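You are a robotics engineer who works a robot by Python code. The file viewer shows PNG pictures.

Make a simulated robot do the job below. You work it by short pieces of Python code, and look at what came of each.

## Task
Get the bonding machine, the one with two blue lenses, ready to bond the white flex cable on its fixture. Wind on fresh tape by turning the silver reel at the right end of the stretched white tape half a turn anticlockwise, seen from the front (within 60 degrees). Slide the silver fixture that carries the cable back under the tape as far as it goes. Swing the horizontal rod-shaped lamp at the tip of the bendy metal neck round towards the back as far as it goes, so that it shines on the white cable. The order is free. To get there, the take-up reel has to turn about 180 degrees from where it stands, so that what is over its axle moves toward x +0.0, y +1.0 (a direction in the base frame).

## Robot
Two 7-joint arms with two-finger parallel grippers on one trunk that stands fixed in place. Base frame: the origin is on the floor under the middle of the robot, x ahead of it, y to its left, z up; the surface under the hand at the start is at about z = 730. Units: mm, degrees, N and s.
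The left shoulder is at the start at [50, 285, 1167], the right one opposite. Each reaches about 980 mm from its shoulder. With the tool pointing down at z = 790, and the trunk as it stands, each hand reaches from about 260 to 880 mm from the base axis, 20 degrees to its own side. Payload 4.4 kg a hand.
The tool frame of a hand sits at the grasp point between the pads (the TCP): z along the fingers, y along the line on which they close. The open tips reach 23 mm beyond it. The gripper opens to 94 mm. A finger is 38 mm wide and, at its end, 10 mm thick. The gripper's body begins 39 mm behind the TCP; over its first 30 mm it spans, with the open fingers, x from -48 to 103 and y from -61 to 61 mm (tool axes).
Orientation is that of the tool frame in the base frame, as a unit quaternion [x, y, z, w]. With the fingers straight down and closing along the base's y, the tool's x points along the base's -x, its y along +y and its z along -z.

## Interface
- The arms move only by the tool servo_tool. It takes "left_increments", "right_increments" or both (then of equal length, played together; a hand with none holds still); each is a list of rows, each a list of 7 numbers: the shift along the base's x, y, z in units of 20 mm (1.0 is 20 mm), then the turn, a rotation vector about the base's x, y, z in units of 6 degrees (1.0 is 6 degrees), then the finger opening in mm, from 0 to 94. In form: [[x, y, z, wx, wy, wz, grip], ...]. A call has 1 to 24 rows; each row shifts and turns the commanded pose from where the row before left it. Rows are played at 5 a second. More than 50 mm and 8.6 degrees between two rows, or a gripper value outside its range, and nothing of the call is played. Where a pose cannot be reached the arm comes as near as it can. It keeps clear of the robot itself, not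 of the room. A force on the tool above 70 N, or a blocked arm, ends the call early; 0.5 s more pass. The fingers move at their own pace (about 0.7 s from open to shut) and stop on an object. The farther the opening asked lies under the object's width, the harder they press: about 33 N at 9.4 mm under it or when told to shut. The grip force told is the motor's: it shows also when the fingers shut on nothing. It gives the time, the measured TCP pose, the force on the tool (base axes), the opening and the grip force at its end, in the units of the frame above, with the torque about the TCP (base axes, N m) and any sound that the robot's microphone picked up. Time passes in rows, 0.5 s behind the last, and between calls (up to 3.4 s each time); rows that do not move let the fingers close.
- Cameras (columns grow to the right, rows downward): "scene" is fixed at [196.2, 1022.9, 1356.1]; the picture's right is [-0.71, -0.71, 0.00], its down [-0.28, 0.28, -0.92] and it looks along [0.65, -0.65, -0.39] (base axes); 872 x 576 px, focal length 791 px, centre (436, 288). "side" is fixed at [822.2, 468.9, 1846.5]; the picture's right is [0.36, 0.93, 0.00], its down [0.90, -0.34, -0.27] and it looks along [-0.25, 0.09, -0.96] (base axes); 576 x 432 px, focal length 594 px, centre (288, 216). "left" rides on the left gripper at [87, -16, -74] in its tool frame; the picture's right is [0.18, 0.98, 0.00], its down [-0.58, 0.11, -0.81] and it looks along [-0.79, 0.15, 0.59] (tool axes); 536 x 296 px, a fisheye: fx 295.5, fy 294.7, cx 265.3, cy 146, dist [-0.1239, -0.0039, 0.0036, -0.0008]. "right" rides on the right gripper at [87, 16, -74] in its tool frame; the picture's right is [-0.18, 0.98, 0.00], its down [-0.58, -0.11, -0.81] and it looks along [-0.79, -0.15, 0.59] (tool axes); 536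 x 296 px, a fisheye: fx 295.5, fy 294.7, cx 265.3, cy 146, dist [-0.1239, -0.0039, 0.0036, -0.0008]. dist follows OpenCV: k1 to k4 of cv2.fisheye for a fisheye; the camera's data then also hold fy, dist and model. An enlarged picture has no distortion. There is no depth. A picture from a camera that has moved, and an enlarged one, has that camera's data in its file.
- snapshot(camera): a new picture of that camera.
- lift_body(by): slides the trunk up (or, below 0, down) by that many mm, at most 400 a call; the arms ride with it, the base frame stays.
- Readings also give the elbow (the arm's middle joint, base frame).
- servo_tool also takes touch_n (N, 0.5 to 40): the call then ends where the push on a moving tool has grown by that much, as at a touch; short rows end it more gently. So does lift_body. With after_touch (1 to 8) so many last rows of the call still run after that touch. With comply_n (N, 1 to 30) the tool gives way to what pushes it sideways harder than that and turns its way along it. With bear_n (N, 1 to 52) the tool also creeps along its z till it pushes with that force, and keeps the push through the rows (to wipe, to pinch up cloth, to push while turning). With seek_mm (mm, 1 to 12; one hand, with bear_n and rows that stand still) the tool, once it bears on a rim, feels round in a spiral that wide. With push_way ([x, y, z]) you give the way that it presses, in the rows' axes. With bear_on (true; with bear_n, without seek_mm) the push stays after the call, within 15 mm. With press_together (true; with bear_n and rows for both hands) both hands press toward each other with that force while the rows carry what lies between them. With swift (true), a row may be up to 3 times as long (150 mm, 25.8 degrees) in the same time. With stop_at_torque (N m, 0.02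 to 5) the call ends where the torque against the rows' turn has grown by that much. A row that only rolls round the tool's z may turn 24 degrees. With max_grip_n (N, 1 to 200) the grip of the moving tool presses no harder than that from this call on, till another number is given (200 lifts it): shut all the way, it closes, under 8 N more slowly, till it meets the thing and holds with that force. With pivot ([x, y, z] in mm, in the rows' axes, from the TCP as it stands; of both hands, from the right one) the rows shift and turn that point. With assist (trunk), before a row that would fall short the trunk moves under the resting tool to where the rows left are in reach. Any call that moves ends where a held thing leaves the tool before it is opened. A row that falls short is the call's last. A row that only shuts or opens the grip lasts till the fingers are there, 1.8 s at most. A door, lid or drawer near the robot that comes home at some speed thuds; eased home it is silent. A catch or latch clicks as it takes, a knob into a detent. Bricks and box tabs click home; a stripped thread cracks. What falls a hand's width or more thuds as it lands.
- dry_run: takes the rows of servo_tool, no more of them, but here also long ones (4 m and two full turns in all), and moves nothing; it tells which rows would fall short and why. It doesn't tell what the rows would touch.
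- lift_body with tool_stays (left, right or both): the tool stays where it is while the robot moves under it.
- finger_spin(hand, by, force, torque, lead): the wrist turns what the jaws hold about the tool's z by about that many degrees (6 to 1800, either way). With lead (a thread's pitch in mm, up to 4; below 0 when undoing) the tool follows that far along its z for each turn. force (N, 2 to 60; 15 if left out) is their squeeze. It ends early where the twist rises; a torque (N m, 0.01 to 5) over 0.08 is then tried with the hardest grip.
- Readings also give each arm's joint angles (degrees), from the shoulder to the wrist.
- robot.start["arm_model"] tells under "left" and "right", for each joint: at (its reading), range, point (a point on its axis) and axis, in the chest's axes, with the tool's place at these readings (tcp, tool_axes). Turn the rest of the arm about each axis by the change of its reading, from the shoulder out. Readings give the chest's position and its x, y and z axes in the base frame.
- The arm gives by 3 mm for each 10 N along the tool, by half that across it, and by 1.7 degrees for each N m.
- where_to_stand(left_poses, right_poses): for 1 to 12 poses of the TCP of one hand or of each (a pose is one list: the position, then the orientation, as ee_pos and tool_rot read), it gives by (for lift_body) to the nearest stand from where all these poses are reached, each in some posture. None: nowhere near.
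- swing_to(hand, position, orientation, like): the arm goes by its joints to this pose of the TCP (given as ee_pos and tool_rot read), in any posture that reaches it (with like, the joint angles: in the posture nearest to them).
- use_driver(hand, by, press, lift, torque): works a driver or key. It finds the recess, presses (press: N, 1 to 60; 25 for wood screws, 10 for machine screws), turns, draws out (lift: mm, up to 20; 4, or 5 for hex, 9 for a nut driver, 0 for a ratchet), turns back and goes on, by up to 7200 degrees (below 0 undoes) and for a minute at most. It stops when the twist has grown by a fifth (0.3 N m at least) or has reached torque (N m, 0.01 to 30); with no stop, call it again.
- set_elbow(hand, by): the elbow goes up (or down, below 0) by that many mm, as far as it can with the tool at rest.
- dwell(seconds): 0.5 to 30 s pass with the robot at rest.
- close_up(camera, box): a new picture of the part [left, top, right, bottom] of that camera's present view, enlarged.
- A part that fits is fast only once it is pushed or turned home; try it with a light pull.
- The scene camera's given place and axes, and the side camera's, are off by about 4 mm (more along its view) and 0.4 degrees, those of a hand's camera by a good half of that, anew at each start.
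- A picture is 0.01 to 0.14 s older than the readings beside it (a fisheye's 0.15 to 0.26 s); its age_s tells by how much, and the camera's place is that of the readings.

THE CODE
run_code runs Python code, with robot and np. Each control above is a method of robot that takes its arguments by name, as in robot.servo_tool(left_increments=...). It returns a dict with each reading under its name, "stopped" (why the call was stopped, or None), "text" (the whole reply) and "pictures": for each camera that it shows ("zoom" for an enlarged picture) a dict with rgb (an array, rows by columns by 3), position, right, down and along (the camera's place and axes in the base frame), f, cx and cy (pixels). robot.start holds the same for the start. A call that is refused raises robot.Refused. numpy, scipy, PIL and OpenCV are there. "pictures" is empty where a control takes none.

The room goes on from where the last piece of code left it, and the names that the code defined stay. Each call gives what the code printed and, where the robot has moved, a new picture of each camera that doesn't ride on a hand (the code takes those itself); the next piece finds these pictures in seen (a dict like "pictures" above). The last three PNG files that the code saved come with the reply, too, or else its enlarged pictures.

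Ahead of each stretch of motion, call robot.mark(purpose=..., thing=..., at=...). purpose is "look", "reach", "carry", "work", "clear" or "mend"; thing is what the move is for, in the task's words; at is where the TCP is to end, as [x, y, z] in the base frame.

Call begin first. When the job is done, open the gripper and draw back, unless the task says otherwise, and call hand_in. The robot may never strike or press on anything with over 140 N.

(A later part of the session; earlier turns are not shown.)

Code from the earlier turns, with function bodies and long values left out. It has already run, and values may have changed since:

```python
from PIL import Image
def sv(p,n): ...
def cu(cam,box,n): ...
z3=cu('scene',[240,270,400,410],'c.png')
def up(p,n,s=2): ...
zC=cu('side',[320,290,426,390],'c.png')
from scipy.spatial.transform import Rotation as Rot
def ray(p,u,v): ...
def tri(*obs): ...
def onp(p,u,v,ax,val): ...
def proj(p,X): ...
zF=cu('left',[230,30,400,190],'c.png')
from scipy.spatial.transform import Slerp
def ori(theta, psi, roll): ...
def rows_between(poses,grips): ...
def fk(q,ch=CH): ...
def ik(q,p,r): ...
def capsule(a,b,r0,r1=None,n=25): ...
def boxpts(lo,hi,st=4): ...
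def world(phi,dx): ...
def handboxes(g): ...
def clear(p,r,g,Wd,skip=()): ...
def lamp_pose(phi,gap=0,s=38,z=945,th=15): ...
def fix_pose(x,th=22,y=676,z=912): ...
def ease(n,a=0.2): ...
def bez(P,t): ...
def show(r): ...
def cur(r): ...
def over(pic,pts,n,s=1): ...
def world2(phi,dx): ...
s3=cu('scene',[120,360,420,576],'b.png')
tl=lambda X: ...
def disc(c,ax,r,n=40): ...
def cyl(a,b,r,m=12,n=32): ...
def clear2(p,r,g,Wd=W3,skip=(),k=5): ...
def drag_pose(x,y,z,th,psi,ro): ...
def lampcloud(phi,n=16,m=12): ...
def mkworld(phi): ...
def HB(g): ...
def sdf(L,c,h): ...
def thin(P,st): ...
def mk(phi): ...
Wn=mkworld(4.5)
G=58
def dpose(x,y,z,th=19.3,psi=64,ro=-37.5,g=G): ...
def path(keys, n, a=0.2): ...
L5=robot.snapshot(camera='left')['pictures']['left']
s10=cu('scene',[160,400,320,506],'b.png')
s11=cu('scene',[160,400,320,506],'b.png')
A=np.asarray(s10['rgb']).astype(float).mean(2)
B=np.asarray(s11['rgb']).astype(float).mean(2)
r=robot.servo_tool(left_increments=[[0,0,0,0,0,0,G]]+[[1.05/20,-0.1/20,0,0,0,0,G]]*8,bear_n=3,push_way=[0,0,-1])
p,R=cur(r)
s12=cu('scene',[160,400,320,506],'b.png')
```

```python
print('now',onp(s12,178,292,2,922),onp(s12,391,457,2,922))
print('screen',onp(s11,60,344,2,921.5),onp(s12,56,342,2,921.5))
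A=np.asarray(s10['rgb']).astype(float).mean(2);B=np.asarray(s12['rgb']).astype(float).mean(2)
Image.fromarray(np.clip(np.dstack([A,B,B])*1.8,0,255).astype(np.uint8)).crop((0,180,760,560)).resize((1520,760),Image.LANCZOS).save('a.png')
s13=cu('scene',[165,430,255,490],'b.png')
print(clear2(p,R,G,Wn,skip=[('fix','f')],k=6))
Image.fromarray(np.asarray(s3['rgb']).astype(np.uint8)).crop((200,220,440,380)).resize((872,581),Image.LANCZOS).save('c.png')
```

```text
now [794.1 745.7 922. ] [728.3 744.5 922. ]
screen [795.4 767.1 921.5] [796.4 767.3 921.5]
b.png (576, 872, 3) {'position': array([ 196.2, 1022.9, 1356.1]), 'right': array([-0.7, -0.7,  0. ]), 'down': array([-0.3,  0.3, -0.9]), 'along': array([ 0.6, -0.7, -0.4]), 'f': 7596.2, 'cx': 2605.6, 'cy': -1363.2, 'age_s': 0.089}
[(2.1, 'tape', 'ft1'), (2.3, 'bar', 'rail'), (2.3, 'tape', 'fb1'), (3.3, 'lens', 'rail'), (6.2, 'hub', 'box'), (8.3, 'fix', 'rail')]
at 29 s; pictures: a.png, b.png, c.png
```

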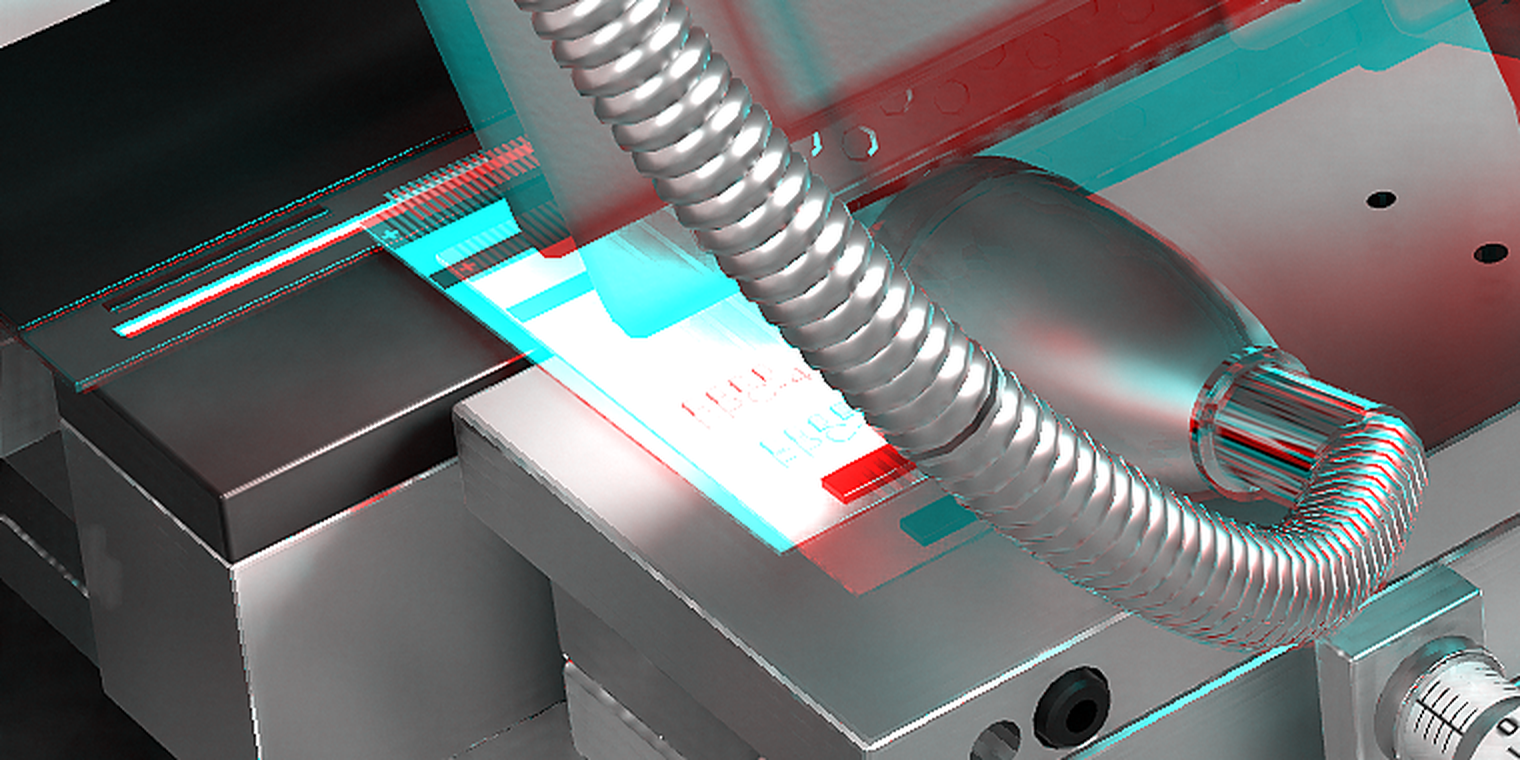

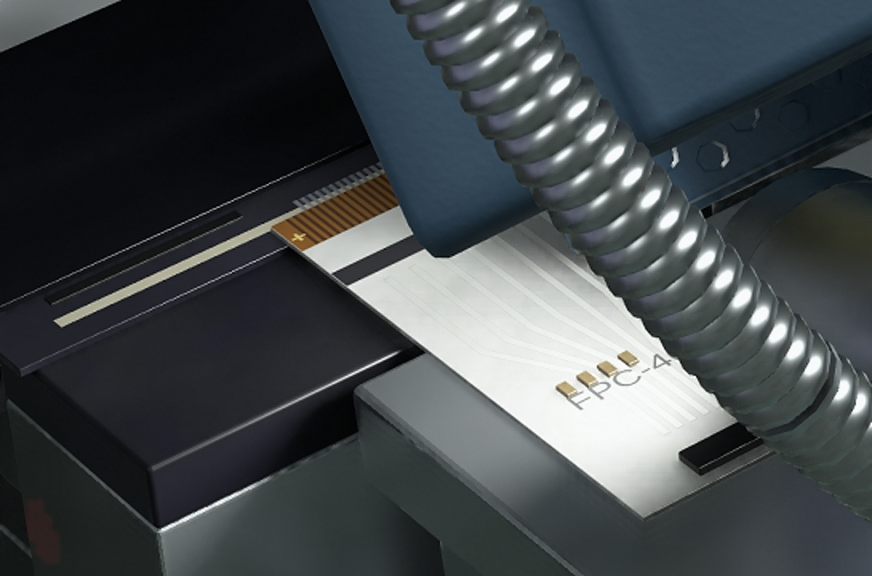

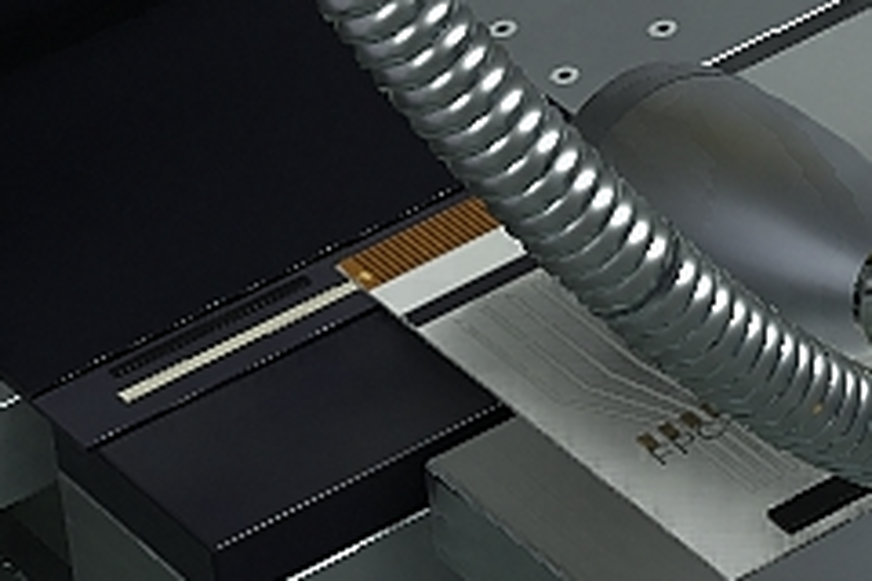

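```python
robot.mark(purpose='mend',thing='white flex cable',at=[float(p[0]-10),float(p[1]+1.5),float(p[2])])
mv=lambda x,y,z,g=G:[x/20,y/20,z/20,0,0,0,g]
r=robot.servo_tool(left_increments=[mv(0,0,3),mv(-2,0,1),mv(-5,0.5,0),mv(-3,1,-1.5),mv(0,0,-1.5)]);show(r)
p,R=cur(r);print('corner',p+R.apply([-18,G/2+9,23]))
robot.mark(purpose='mend',thing='white flex cable',at=[float(p[0]+4),float(p[1]-2.8),float(p[2]-1)])
r=robot.servo_tool(left_increments=[mv(0,0,-0.5)]*8,touch_n=2);show(r)
s14=cu('scene',[165,430,255,490],'a.png')
if r['stopped']:
    r=robot.servo_tool(left_increments=[mv(0,0,0)]*2+[mv(1.0,-0.7,0)]*4,bear_n=3,push_way=[0,0,-1]);show(r)
p,R=cur(r);print('corner',p+R.apply([-18,G/2+9,23]))
s15=cu('scene',[165,430,255,490],'b.png');l10=cu('left',[220,20,420,200],'c.png')
```

```text
{'stopped': None, 'time': 30.4, 'left_ee_pos': [735.2, 722.4, 965.8], 'left_tool_rot': [0.796, 0.185, 0.364, -0.447], 'left_contact_force': [-0.8, 0.6, 0.0], 'left_torque': [-0.02, 0.01, 0.02], 'left_opening': 57.7, 'left_grip_force': 0.0, 'left_joint angles': [87.2, 57.5, -107.6, 67.7, 20.6, -68.6, -114.4], 'left_elbow': [290.0, 628.9, 1147.3], "left joints allow a turn about the tool's z of": [70.0, -360.0], 'chest position': [0.6, -0.5, 1168.3]}
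corner [756.3 722.2 922.8]
{'stopped': "stopped in row 3 (left hand): the force on the tool changed by as much as was asked; the commanded pose now lies on the row's line, as far along as the tool got", 'time': 31.6, 'left_ee_pos': [734.9, 722.4, 965.9], 'left_tool_rot': [0.796, 0.185, 0.364, -0.447], 'left_contact_force': [0.5, 0.6, -0.3], 'left_torque': [0.01, 0.04, -0.01], 'left_opening': 57.8, 'left_grip_force': 0.0, 'left_joint angles': [87.1, 57.5, -107.5, 67.8, 20.6, -68.6, -114.4], 'left_elbow': [290.0, 628.9, 1147.3], "left joints allow a turn about the tool's z of": [70.0, -360.0], 'chest position': [0.6, -0.5, 1168.3]}
a.png (576, 872, 3) {'position': array([ 196.2, 1022.9, 1356.1]), 'right': array([-0.7, -0.7,  0. ]), 'down': array([-0.3,  0.3, -0.9]), 'along': array([ 0.6, -0.7, -0.4]), 'f': 7596.2, 'cx': 2605.6, 'cy': -1363.2, 'age_s': 0.082}
{'stopped': None, 'time': 33.2, 'left_ee_pos': [739.5, 720.6, 965.7], 'left_tool_rot': [0.795, 0.185, 0.366, -0.447], 'left_contact_force': [0.1, -0.7, 2.2], 'left_torque': [0.0, -0.07, 0.02], 'left_opening': 57.7, 'left_grip_force': 0.1, 'left_joint angles': [86.9, 56.8, -107.4, 67.1, 20.5, -68.5, -114.1], 'left_elbow': [296.7, 627.6, 1151.0], "left joints allow a turn about the tool's z of": [70.0, -360.0], 'chest position': [0.4, -0.8, 1168.3]}
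corner [760.7 720.4 922.7]
b.png (576, 872, 3) {'position': array([ 196.2, 1022.9, 1356.1]), 'right': array([-0.7, -0.7,  0. ]), 'down': array([-0.3,  0.3, -0.9]), 'along': array([ 0.6, -0.7, -0.4]), 'f': 7596.2, 'cx': 2605.6, 'cy': -1363.2, 'age_s': 0.075}
c.png (536, 536, 3) {'position': array([ 756.6,  663.2, 1064.1]), 'right': array([ 0.7, -0.5, -0.4]), 'down': array([-0.7, -0.7, -0.2]), 'along': array([-0.2,  0.4, -0.9]), 'f': 627.8, 'cx': 106.6, 'cy': 375.2, 'age_s': 0.226}
at 33 s; pictures: scene, side, a.png, b.png, c.png
```

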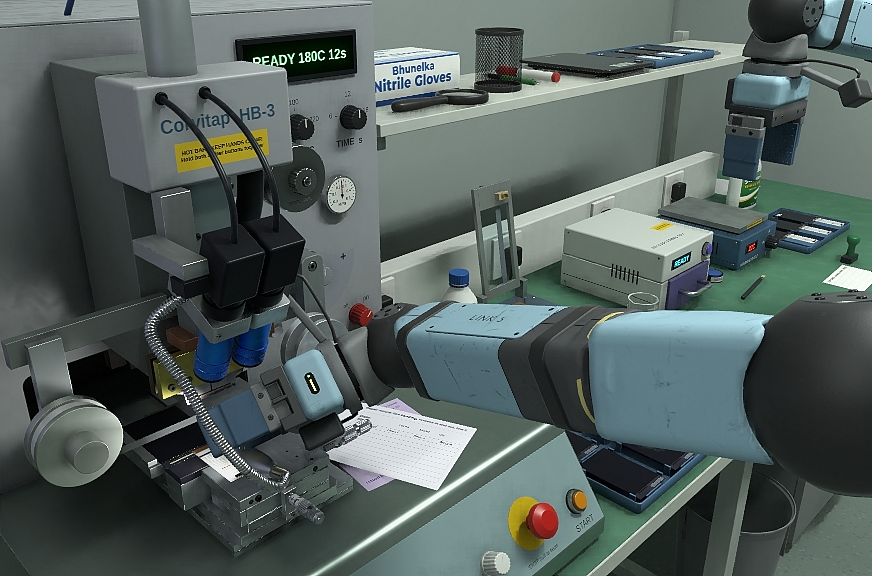

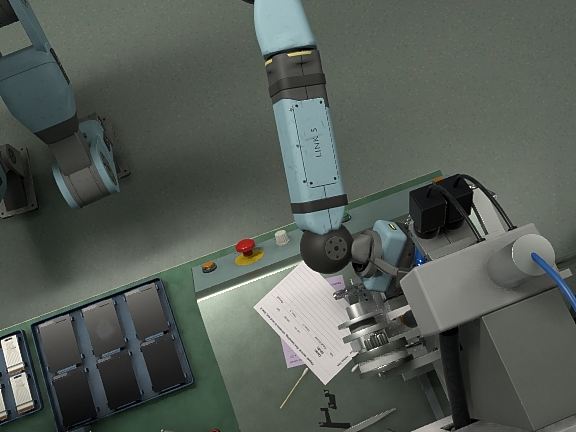

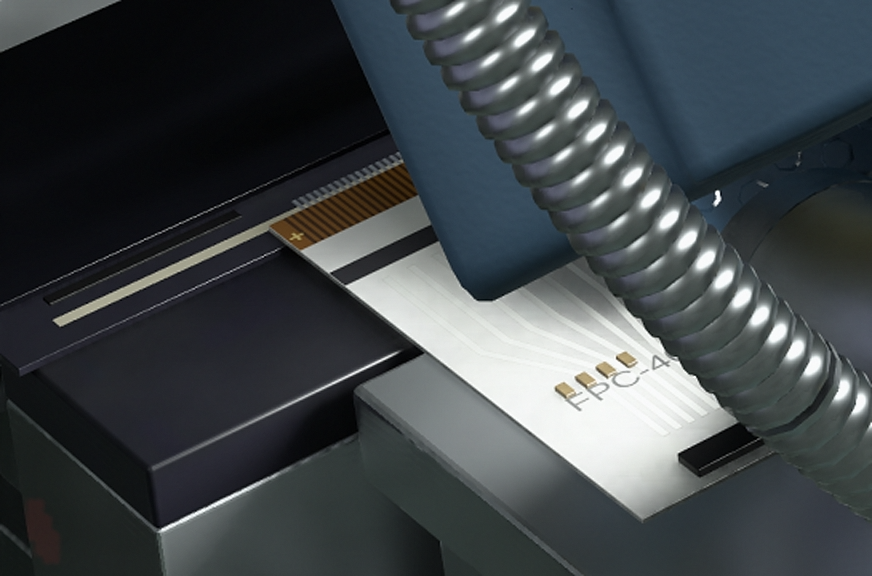

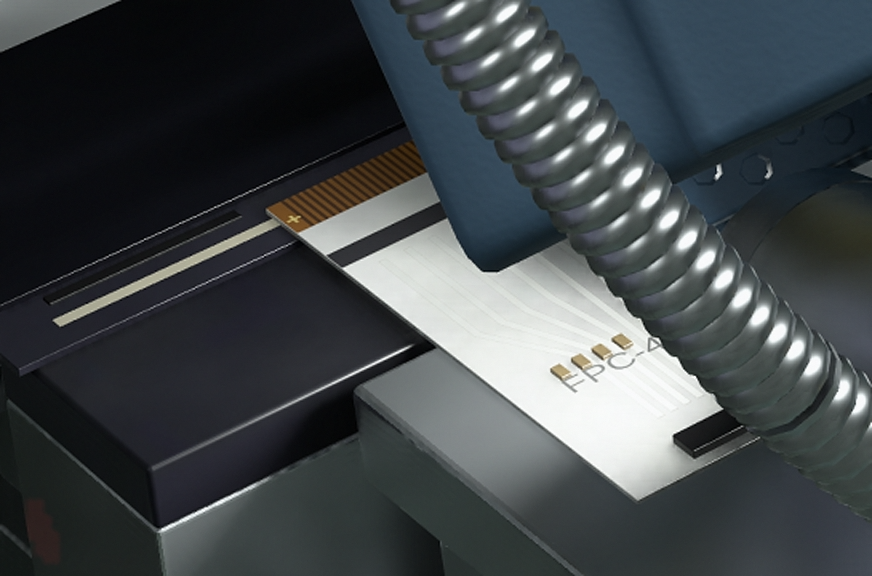

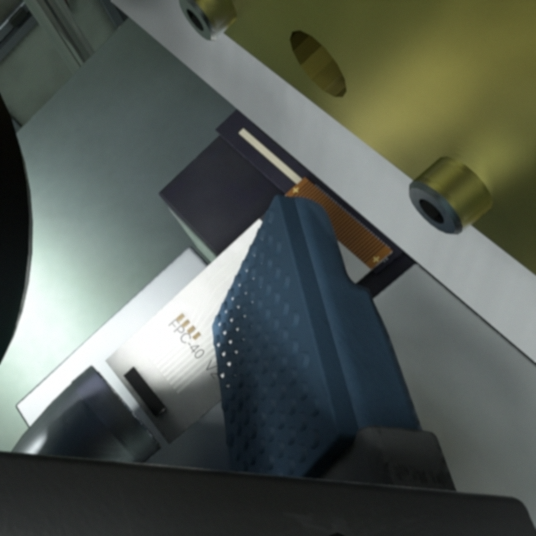

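```python
print('cable',onp(s15,265,208,2,922),onp(s15,637,499,2,922))
# refine hub with the near hand picture
print('hub',tri((z3,503,366),(zC,208,63),(L5,1522/3,733/3)),tri((z3,503,366),(L5,1522/3,733/3),(zF,101,373)))
HUB=np.array([759.5,596.5,978.5])
Wn['lamp']=lampcloud(4.5)+[0,0,1.5,0]
k1,_=dpose(758,718,928,psi=63);k2,_=dpose(748,698,932,psi=56)
keys=[(0,*p,19.3,64,-37.5,G),(.05,*k1,19.3,63,-37.5,G),(.18,*k2,19.3,56,-38,G),(.38,708,672,982,16,42,-50,G),(.7,700,618,982,7,16,-86,G),(.9,712,HUB[1]+2,HUB[2],1.5,3,-105,G),(1,722,*HUB[1:],0,0,-110,G)]
posesR,gs=path(keys,20);posesR[0]=(p,R)
for pp,rr in posesR: print(pp,clear2(pp,rr,G,Wn,k=3))
rows=rows_between(posesR,[G]*24);print(np.max([np.linalg.norm(x[3:6])*6 for x in rows]))
gp=np.array([752,*HUB[1:]])
print(robot.dry_run(left_increments=rows_between(posesR+[(gp,ori(0,0,a)) for a in(-110,-50,10,70)],[G]*24))['text'])
for a in range(-110,71,20): print(a,clear2(gp,ori(0,0,a),28,Wn,skip=[('hub','f'),('flange','f')],k=3))
```

```text
cable [797.4 744.3 922. ] [731.5 743.4 922. ]
hub (array([759.8, 596.9, 980.2]), [2.1, 1.8, 2.4]) (array([763.6, 593.1, 974.3]), [2.7, 1.4, 2.1])
[739.5 720.6 965.7] [(0.7, 'fix', 'ft1'), (5.1, 'fix', 'fb1'), (6.1, 'tape', 'ft1')]
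[738.6 720.1 967.9] [(2.9, 'fix', 'ft1'), (5.0, 'tape', 'ft1'), (5.7, 'bar', 'rail')]
[736.8 718.5 970.8] [(4.3, 'tape', 'ft1'), (5.9, 'fix', 'ft1'), (6.8, 'bar', 'rail')]
[734.  714.5 972.5] [(6.5, 'tape', 'ft1'), (7.0, 'fix', 'ft1'), (11.5, 'fix', 'fb1')]
[729.9 706.6 973.9] [(8.1, 'fix', 'ft1'), (10.1, 'tape', 'ft1'), (12.8, 'fix', 'fb1')]
[724.8 697.9 975.7] [(9.8, 'fix', 'ft1'), (14.5, 'fix', 'fb1'), (15.3, 'lens', 'fb2')]
[718.4 689.5 978.4] [(12.1, 'fix', 'ft1'), (14.6, 'lens', 'ft2'), (15.4, 'lens', 'fb2')]
[712.1 680.9 980.9] [(10.0, 'lens', 'ft2'), (13.4, 'fix', 'ft1'), (17.0, 'fix', 'fb1')]
[708.  671.9 982. ] [(6.8, 'lens', 'ft2'), (13.7, 'fix', 'ft1'), (16.5, 'fix', 'fb1')]
[705.6 661.9 982. ] [(12.1, 'lens', 'ft2'), (13.4, 'fix', 'ft1'), (16.6, 'fix', 'fb1')]
[703.5 651.1 982. ] [(13.4, 'fix', 'ft1'), (17.3, 'micR', 'ft1'), (19.2, 'fix', 'fb1')]
[701.8 640.1 982. ] [(14.5, 'fix', 'ft1'), (18.3, 'micR', 'ft1'), (23.1, 'fix', 'fb1')]
[700.6 629.7 982. ] [(18.3, 'fix', 'ft1'), (19.9, 'micR', 'ft1'), (26.6, 'fix', 'fb1')]
[700.  620.7 982. ] [(21.4, 'micR', 'ft1'), (22.7, 'fix', 'ft1'), (29.1, 'fix', 'fb1')]
[700.7 613.3 981.7] [(22.7, 'micR', 'ft1'), (26.9, 'fix', 'ft1'), (30.4, 'fix', 'fb1')]
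[703.9 606.3 980.3] [(21.1, 'micR', 'ft1'), (29.1, 'micR', 'fb1'), (30.1, 'hub', 'ft2')]
[708.5 600.7 978.9] [(19.0, 'micR', 'ft1'), (24.0, 'micR', 'fb1'), (27.9, 'hub', 'ft2')]
[712.9 598.2 978.5] [(18.4, 'micR', 'ft1'), (20.3, 'micR', 'fb1'), (25.5, 'hub', 'ft2')]
[716.8 597.1 978.5] [(17.7, 'micR', 'fb1'), (18.4, 'micR', 'ft1'), (23.2, 'hub', 'ft2')]
[720.  596.6 978.5] [(16.1, 'micR', 'fb1'), (18.4, 'micR', 'ft1'), (21.3, 'hub', 'ft2')]
[722.  596.5 978.5] [(15.4, 'micR', 'fb1'), (18.4, 'micR', 'ft1'), (19.8, 'hub', 'ft1')]
9.882148616283908
every row is in reach
-110 [(11.1, 'tape', 'ft1'), (12.0, 'micR', 'rail'), (23.8, 'fix', 'rail')]
-90 [(11.9, 'tape', 'ft1'), (16.5, 'micR', 'rail'), (30.2, 'fix', 'box')]
-70 [(12.0, 'micR', 'rail'), (15.2, 'tape', 'ft1'), (27.5, 'tape', 'ft2')]
-50 [(12.5, 'micR', 'rail'), (20.3, 'tape', 'ft2'), (21.2, 'tape', 'ft1')]
-30 [(14.4, 'tape', 'ft2'), (24.2, 'micR', 'rail'), (28.5, 'tape', 'ft1')]
-10 [(11.5, 'tape', 'ft2'), (31.0, 'micR', 'sb'), (34.1, 'micR', 'rail')]
10 [(11.2, 'tape', 'ft2'), (24.4, 'fix', 'rail'), (24.5, 'micR', 'rail')]
30 [(12.3, 'tape', 'ft2'), (17.4, 'micR', 'rail'), (28.2, 'fix', 'rail')]
50 [(12.2, 'tape', 'ft2'), (12.3, 'micR', 'rail'), (27.2, 'micR', 'fb2')]
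70 [(11.1, 'tape', 'ft2'), (12.0, 'micR', 'rail'), (23.8, 'fix', 'rail')]
at 33 s; pictures: scene, side
```

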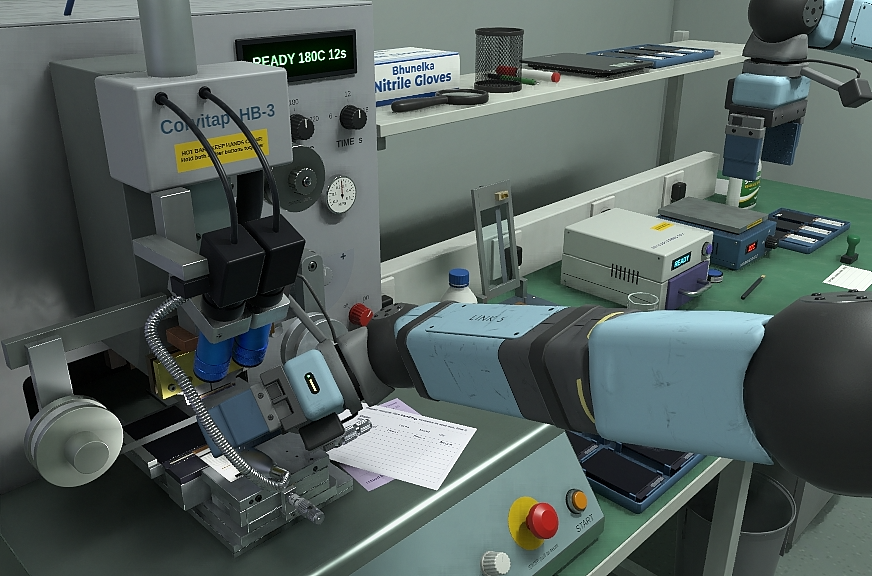

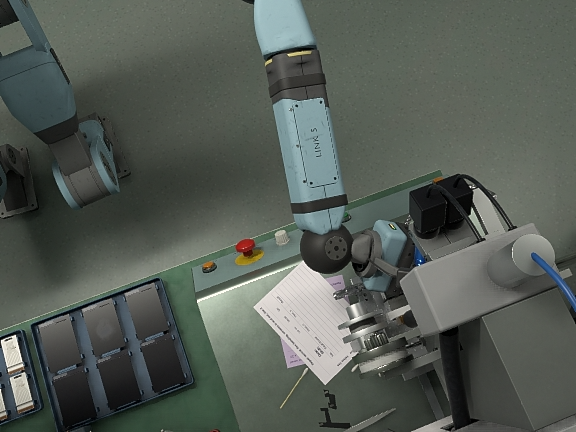

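```python
k1,_=dpose(757,718,927.5,psi=63)
posesO,gs=path([(0,*p,19.3,64,-37.5,G),(.13,*k1,19.3,63,-37.5,G),(.5,*k2,19.3,56,-38,G),(1,706,670,979,18,44,-41,G)],9,0.3);posesO[0]=(p,R)
posesO[1]=(p+[0,0,3],R)
for pp,rr in posesO: print(pp,clear2(pp,rr,G,Wn,k=2))
robot.mark(purpose='clear',thing='white flex cable',at=[706,670,979])
r=robot.servo_tool(left_increments=rows_between(posesO,[G]*24));show(r);p,R=cur(r)
l11=cu('left',[150,0,350,180],'a.png');s16=cu('scene',[180,425,300,505],'b.png');d16=cu('side',[330,190,458,286],'c.png')
```

```text
[739.5 720.6 965.7] [(0.7, 'fix', 'ft1'), (5.1, 'fix', 'fb1')]
[739.5 720.6 968.7] [(3.0, 'fix', 'ft1'), (3.9, 'tape', 'ft1')]
[735.3 718.  970.7] [(5.4, 'fix', 'ft1'), (5.5, 'tape', 'ft1')]
[732.1 712.7 972.7] [(7.6, 'fix', 'ft1'), (7.7, 'tape', 'ft1')]
[728.8 705.  974.2] [(8.6, 'fix', 'ft1'), (11.7, 'tape', 'ft1')]
[724.6 697.  975.6] [(9.7, 'fix', 'ft1'), (14.3, 'fix', 'fb1')]
[719.1 688.5 976.9] [(11.0, 'fix', 'ft1'), (15.3, 'fix', 'fb1')]
[713.1 679.8 978. ] [(12.0, 'fix', 'ft1'), (15.7, 'lens', 'ft2')]
[708.6 673.5 978.7] [(12.4, 'fix', 'ft1'), (15.4, 'lens', 'ft2')]
[706. 670. 979.] [(12.6, 'fix', 'ft1'), (15.8, 'lens', 'ft2')]
{'stopped': None, 'time': 35.5, 'left_ee_pos': [707.0, 669.3, 977.3], 'left_tool_rot': [0.808, 0.021, 0.433, -0.399], 'left_contact_force': [0.0, 0.0, 0.4], 'left_torque': [-0.02, 0.02, -0.01], 'left_opening': 58.2, 'left_grip_force': 0.0, 'left_joint angles': [89.2, 67.0, -108.5, 85.7, 11.1, -59.1, -119.1], 'left_elbow': [232.2, 665.8, 1157.0], "left joints allow a turn about the tool's z of": [70.0, -360.0], 'chest position': [0.6, -0.5, 1168.3]}
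a.png (536, 536, 3) {'position': array([ 704.2,  604.4, 1072.1]), 'right': array([ 0.5, -0.7, -0.5]), 'down': array([-0.9, -0.4, -0.2]), 'along': array([-0. ,  0.5, -0.8]), 'f': 645.6, 'cx': 315.0, 'cy': 427.3, 'age_s': 0.235}
b.png (576, 872, 3) {'position': array([ 196.2, 1022.9, 1356.1]), 'right': array([-0.7, -0.7,  0. ]), 'down': array([-0.3,  0.3, -0.9]), 'along': array([ 0.6, -0.7, -0.4]), 'f': 5697.2, 'cx': 1847.2, 'cy': -986.4, 'age_s': 0.084}
c.png (432, 576, 3) {'position': array([ 822.2,  468.9, 1846.5]), 'right': array([0.4, 0.9, 0. ]), 'down': array([ 0.9, -0.3, -0.3]), 'along': array([-0.2,  0.1, -1. ]), 'f': 2670.5, 'cx': -189.0, 'cy': 117.0, 'age_s': 0.121}
at 35 s; pictures: scene, side, a.png, b.png, c.png
```

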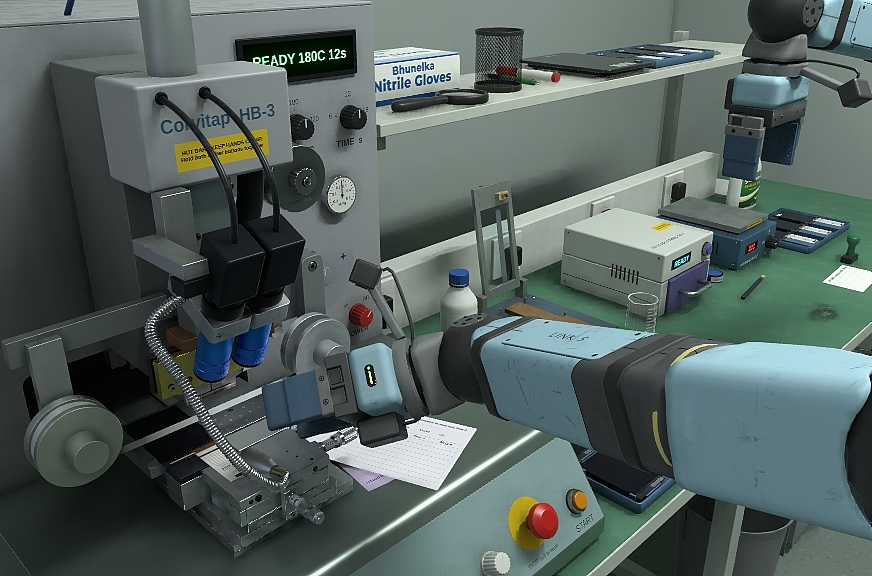

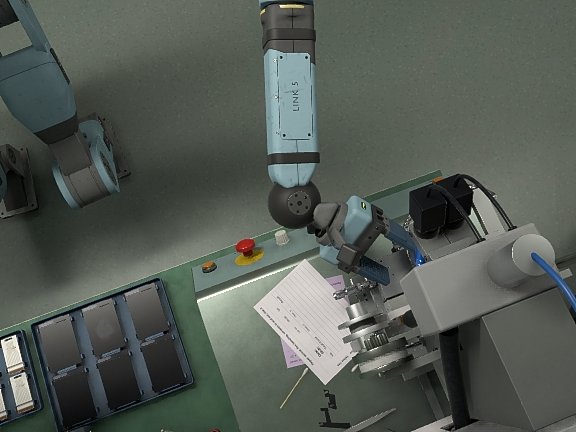

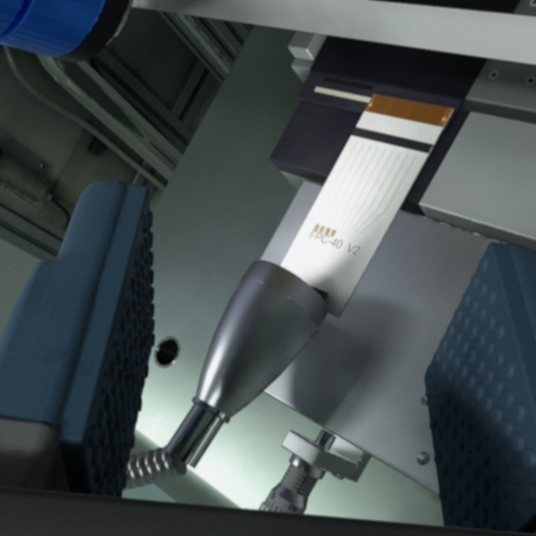

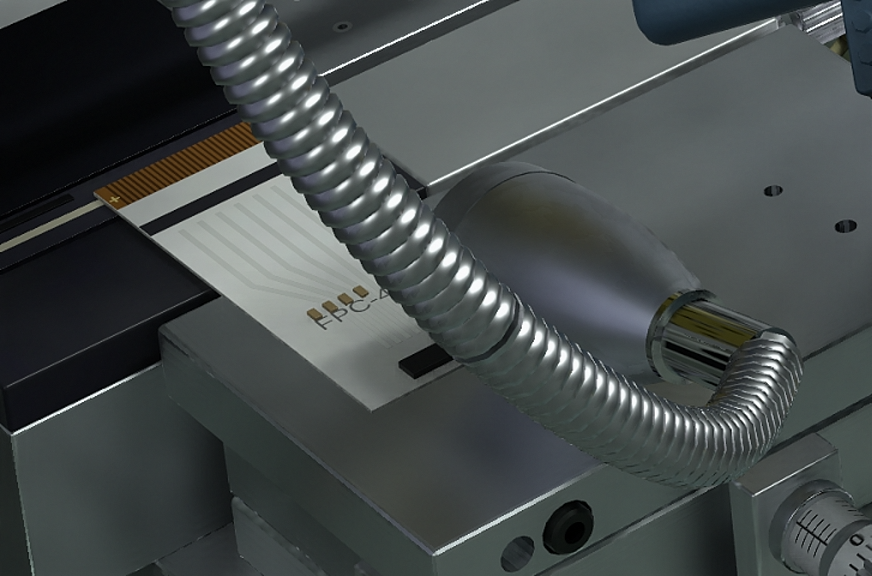

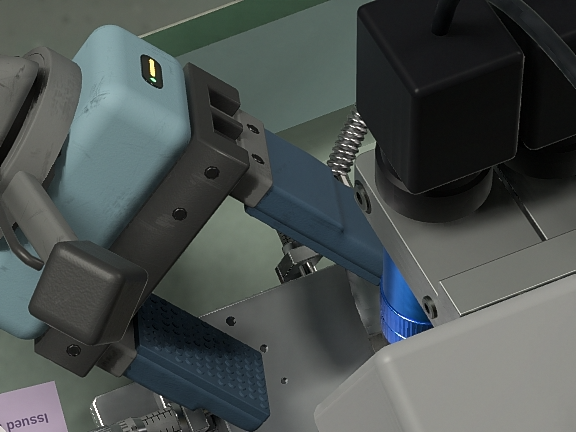

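```python
HUB=np.array([760,596.3,978.5])
keys=[(0,*p,18,44,-41,G),(.3,697,642,981,13,30,-58,G),(.6,698,615,982,6.5,15,-83,G),(.85,710,HUB[1]+2.5,HUB[2]+.5,2,4,-102,G),(1,724,*HUB[1:],0,0,-110,G)]
posesR,gs=path(keys,14);posesR[0]=(p,R)
print(min(clear2(pp,rr,G,Wn,k=1)[0] for pp,rr in posesR))
rows=rows_between(posesR,[G]*24);print(np.max([np.linalg.norm(x[3:6])*6 for x in rows]))
gp=np.array([752,*HUB[1:]])
t=robot.dry_run(left_increments=rows_between(posesR+[(gp,ori(0,0,a)) for a in(-110,-50,10,70)],[G]*24))['text'];print(t)
if 'every row is in reach' in t:
    robot.mark(purpose='reach',thing='silver reel',at=[724,float(HUB[1]),float(HUB[2])])
    r=robot.servo_tool(left_increments=rows);show(r);p,R=cur(r);cmd=posesR[-1];print(R.apply([0,0,1]).round(3).tolist())
    L7=robot.snapshot(camera='left')['pictures']['left'];l12=cu('left',[170,0,390,150],'a.png');s17=cu('scene',[260,290,440,410],'b.png');d17=cu('side',[300,260,420,350],'c.png')
```

```text
(11.0, 'fix', 'ft1')
9.460242670463694
every row is in reach
Traceback (most recent call last):
  File "code38", line 11, in <module>
    r=robot.servo_tool(left_increments=rows);show(r);p,R=cur(r);cmd=posesR[-1];print(R.apply([0,0,1]).round(3).tolist())
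Refused: row 6 steps farther than a row can; nothing moved
at 35 s; pictures: scene, side
```

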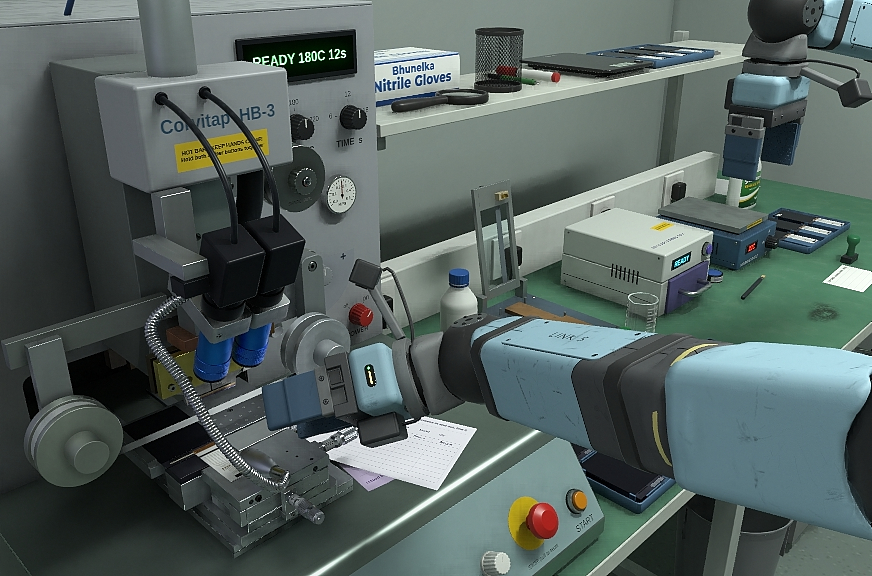

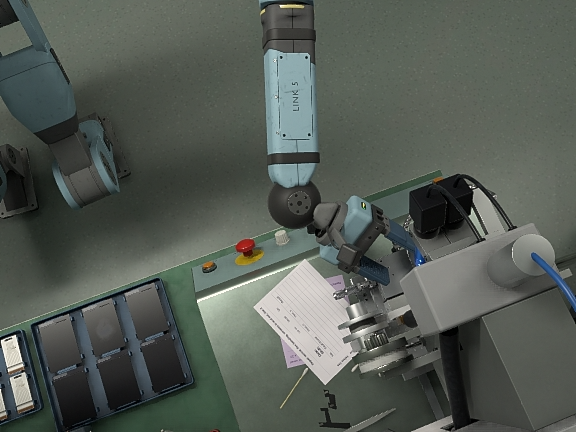

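```python
posesR,gs=path(keys,17);posesR[0]=(p,R)
rows=rows_between(posesR,[G]*24);print(np.max([np.linalg.norm(x[3:6])*6 for x in rows]))
t=robot.dry_run(left_increments=rows_between(posesR+[(gp,ori(0,0,a)) for a in(-110,-50,10,70)],[G]*24))['text'];print(t)
if 'every row is in reach' in t:
    robot.mark(purpose='reach',thing='silver reel',at=[724,float(HUB[1]),float(HUB[2])])
    r=robot.servo_tool(left_increments=rows);show(r);p,R=cur(r);cmd=posesR[-1];print(R.apply([0,0,1]).round(3).tolist())
    L7=robot.snapshot(camera='left')['pictures']['left'];l12=cu('left',[170,0,390,150],'a.png');s17=cu('scene',[260,290,440,410],'b.png');d17=cu('side',[300,260,420,350],'c.png')
```

```text
7.740344447613464
every row is in reach
{'stopped': None, 'time': 39.2, 'left_ee_pos': [722.0, 595.6, 980.3], 'left_tool_rot': [-0.408, 0.579, -0.403, 0.58], 'left_contact_force': [-0.3, 0.5, 0.0], 'left_torque': [-0.01, 0.01, 0.01], 'left_opening': 58.2, 'left_grip_force': 0.0, 'left_joint angles': [88.8, 70.2, -115.0, 86.3, -55.0, -30.3, -139.9], 'left_elbow': [207.0, 673.9, 1157.1], "left joints allow a turn about the tool's z of": [40.0, -360.0], 'chest position': [0.6, -0.5, 1168.7]}
[1.0, 0.007, -0.003]
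a.png (536, 536, 3) {'position': array([649.1, 508.9, 965.3]), 'right': array([-0. ,  0.2, -1. ]), 'down': array([-0.8,  0.6,  0.1]), 'along': array([0.6, 0.8, 0.1]), 'f': 577.7, 'cx': 225.2, 'cy': 445.8, 'age_s': 0.234}
b.png (576, 872, 3) {'position': array([ 196.2, 1022.9, 1356.1]), 'right': array([-0.7, -0.7,  0. ]), 'down': array([-0.3,  0.3, -0.9]), 'along': array([ 0.6, -0.7, -0.4]), 'f': 3798.1, 'cx': 848.8, 'cy': -9.6, 'age_s': 0.084}
c.png (432, 576, 3) {'position': array([ 822.2,  468.9, 1846.5]), 'right': array([0.4, 0.9, 0. ]), 'down': array([ 0.9, -0.3, -0.3]), 'along': array([-0.2,  0.1, -1. ]), 'f': 2848.6, 'cx': -57.6, 'cy': -211.2, 'age_s': 0.12}
at 39 s; pictures: scene, side, a.png, b.png, c.png
```

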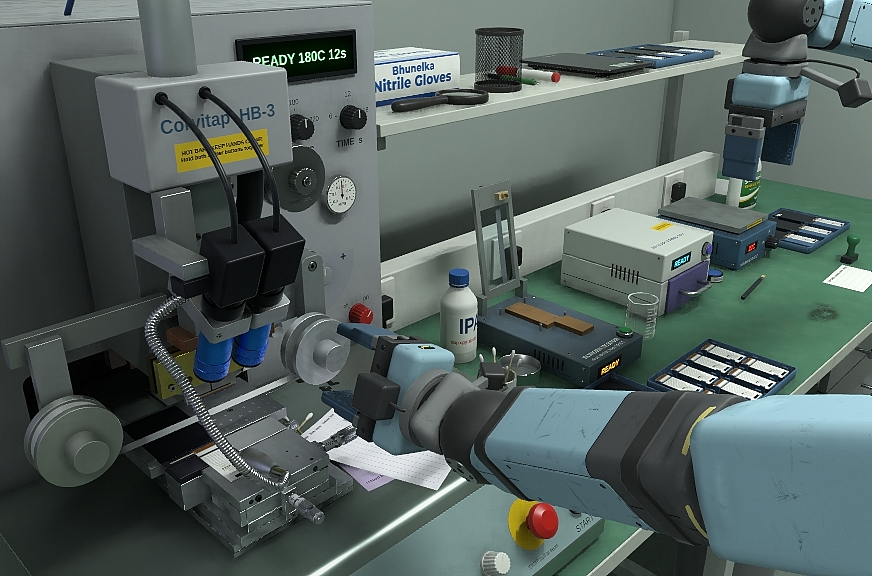

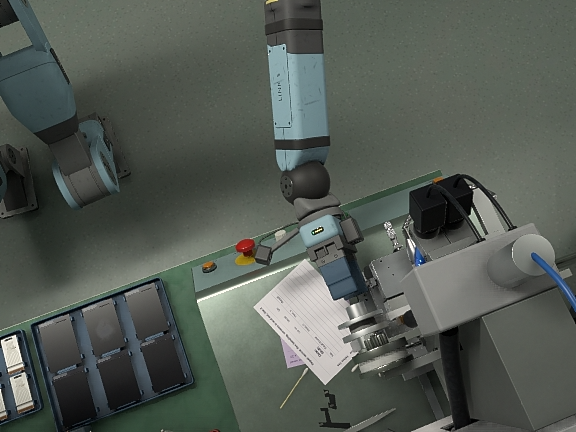

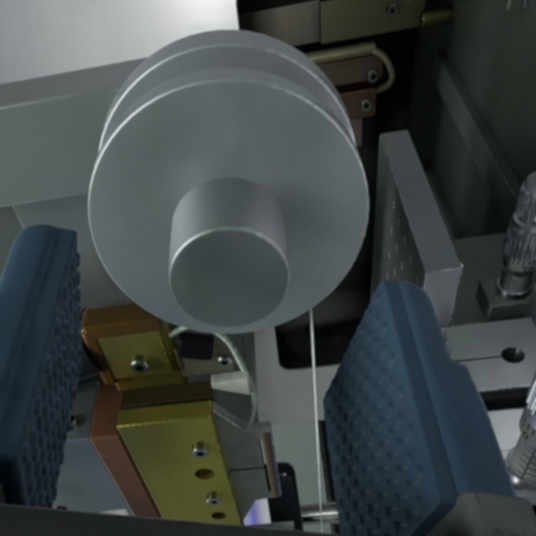

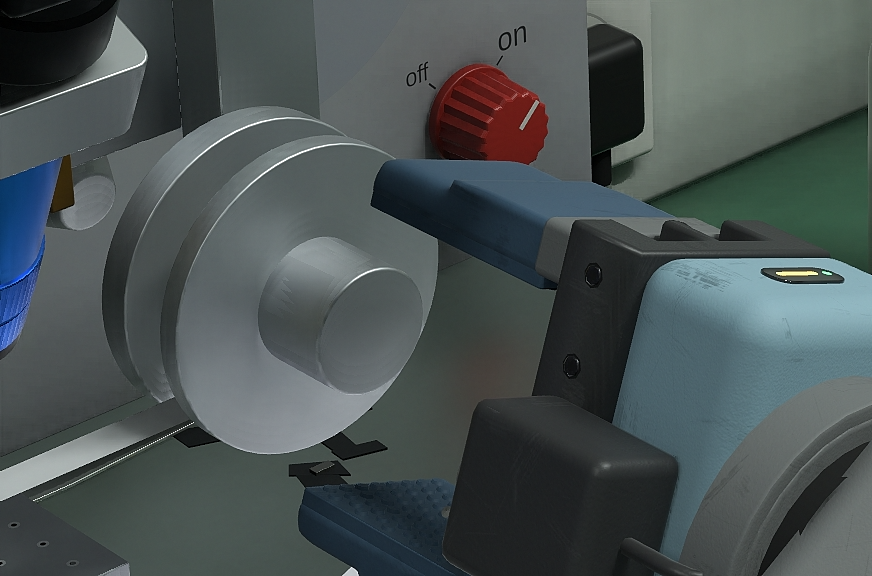

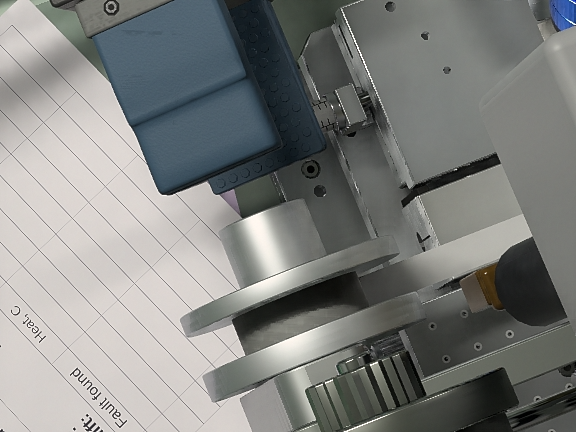

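```python
print(tri((l12,230,275),(s17,370,330),(d17,262,216)),tri((l12,230,275),(s17,370,330)),tri((l12,230,275),(d17,262,216)),tri((l12,230,275),(L5,1522/3,733/3)))
tips=[p+R.apply([a,b,23]) for a in(19,-19) for b in(-39,-29,29,39)]
scr=[p+R.apply([-26.5,b,-49]) for b in(-42,-38,-24,-20)]
ring=np.r_[disc((759,597.5,979),(1,0,0),14,16)[:,:3],disc((779,597.5,979),(1,0,0),35,24)[:,:3]]
over(s17,np.r_[tips,ring],'a.png');over(d17,np.r_[tips,ring],'b.png',2);over(l12,np.r_[tips,ring],'c.png',2)
```

```text
(array([760.6, 596.6, 978.1]), [2.0, 1.4, 2.2]) (array([763.2, 596.3, 977.6]), [0.3, 0.3]) (array([759.6, 595.6, 977.9]), [1.9, 1.9]) (array([761.7, 594.3, 978. ]), [0.6, 0.6])
at 39 s; pictures: a.png, b.png, c.png
```

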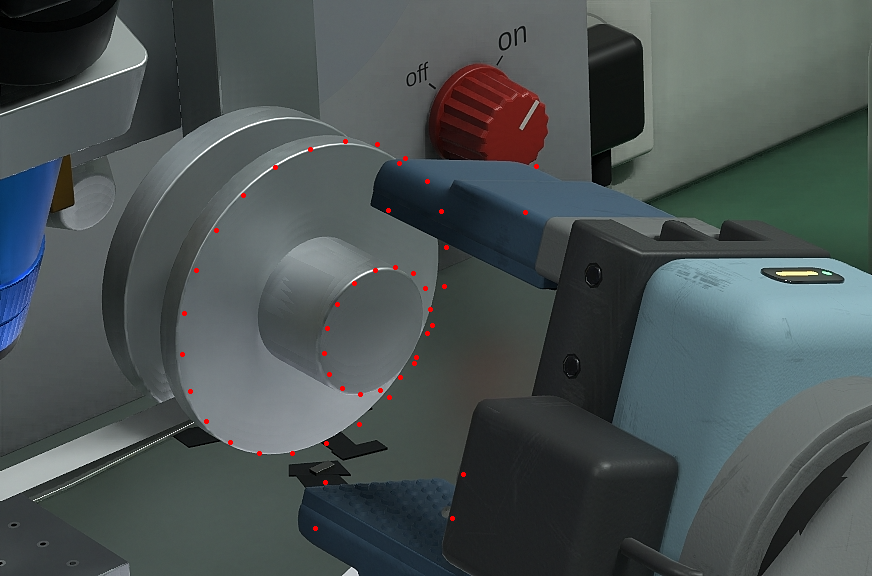

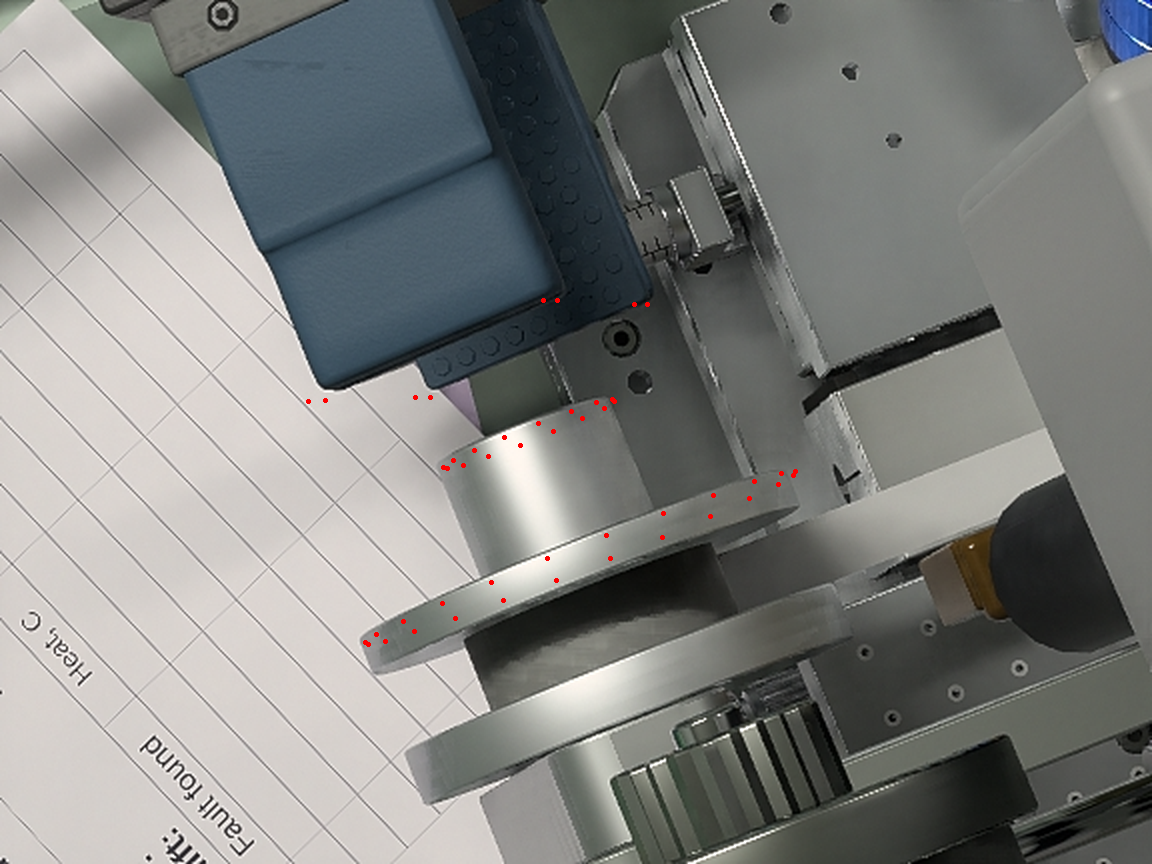

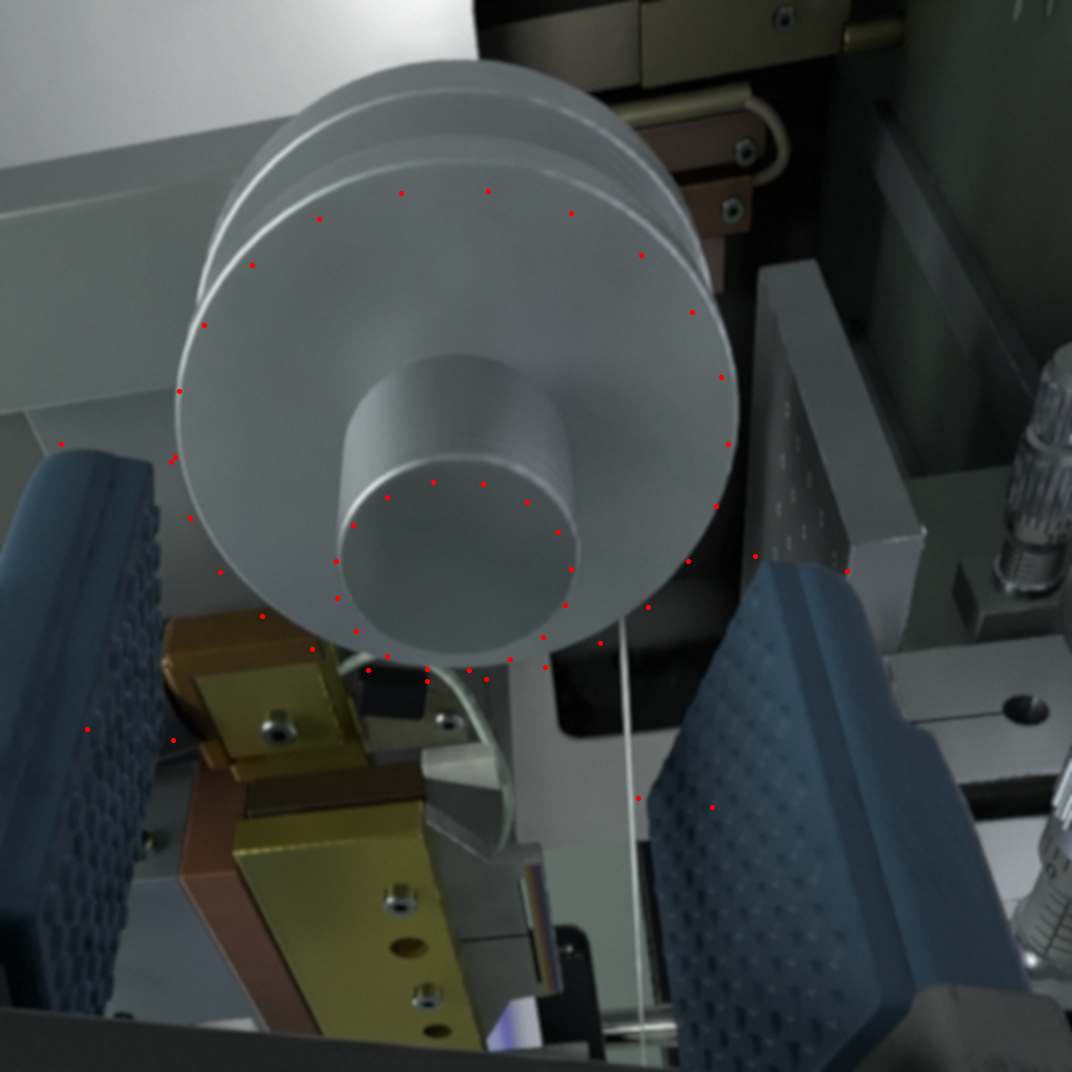

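```python
gp=np.array([752.5,595.3,978.3]);rg=ori(0,0,-110)
sl=Slerp([0,1],Rot.concatenate([R,rg]))
poses=[(p+(gp-p)*t,sl(t)) for t in (0,.18,.48,.76,.93,1)]
robot.mark(purpose='reach',thing='silver reel',at=[float(x) for x in gp])
r=robot.servo_tool(left_increments=rows_between(poses,[54,50,46,42,38])+[[0,0,0,0,0,0,15]]);show(r);p,R=cur(r)
l13=cu('left',[170,0,390,150],'a.png');s18=cu('scene',[260,290,440,410],'b.png');d18=cu('side',[325,290,421,362],'c.png')
```

```text
{'stopped': None, 'time': 41.0, 'left_ee_pos': [753.3, 596.1, 978.4], 'left_tool_rot': [-0.405, 0.578, -0.407, 0.579], 'left_contact_force': [-0.9, -0.1, 0.7], 'left_torque': [0.01, -0.15, -0.08], 'left_opening': 27.8, 'left_grip_force': 33.0, 'left_joint angles': [89.0, 65.9, -116.0, 80.3, -57.8, -29.6, -134.4], 'left_elbow': [236.1, 660.5, 1154.7], "left joints allow a turn about the tool's z of": [50.0, -360.0], 'chest position': [-0.9, 0.1, 1166.2]}
a.png (536, 536, 3) {'position': array([679.1, 507.1, 963.1]), 'right': array([ 0. ,  0.2, -1. ]), 'down': array([-0.8,  0.6,  0.1]), 'along': array([0.6, 0.8, 0.1]), 'f': 577.7, 'cx': 225.2, 'cy': 445.8, 'age_s': 0.226}
b.png (576, 872, 3) {'position': array([ 196.2, 1022.9, 1356.1]), 'right': array([-0.7, -0.7,  0. ]), 'down': array([-0.3,  0.3, -0.9]), 'along': array([ 0.6, -0.7, -0.4]), 'f': 3798.1, 'cx': 848.8, 'cy': -9.6, 'age_s': 0.075}
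c.png (432, 576, 3) {'position': array([ 822.2,  468.9, 1846.5]), 'right': array([0.4, 0.9, 0. ]), 'down': array([ 0.9, -0.3, -0.3]), 'along': array([-0.2,  0.1, -1. ]), 'f': 3560.7, 'cx': -222.0, 'cy': -444.0, 'age_s': 0.112}
at 41 s; pictures: scene, side, a.png, b.png, c.png
```

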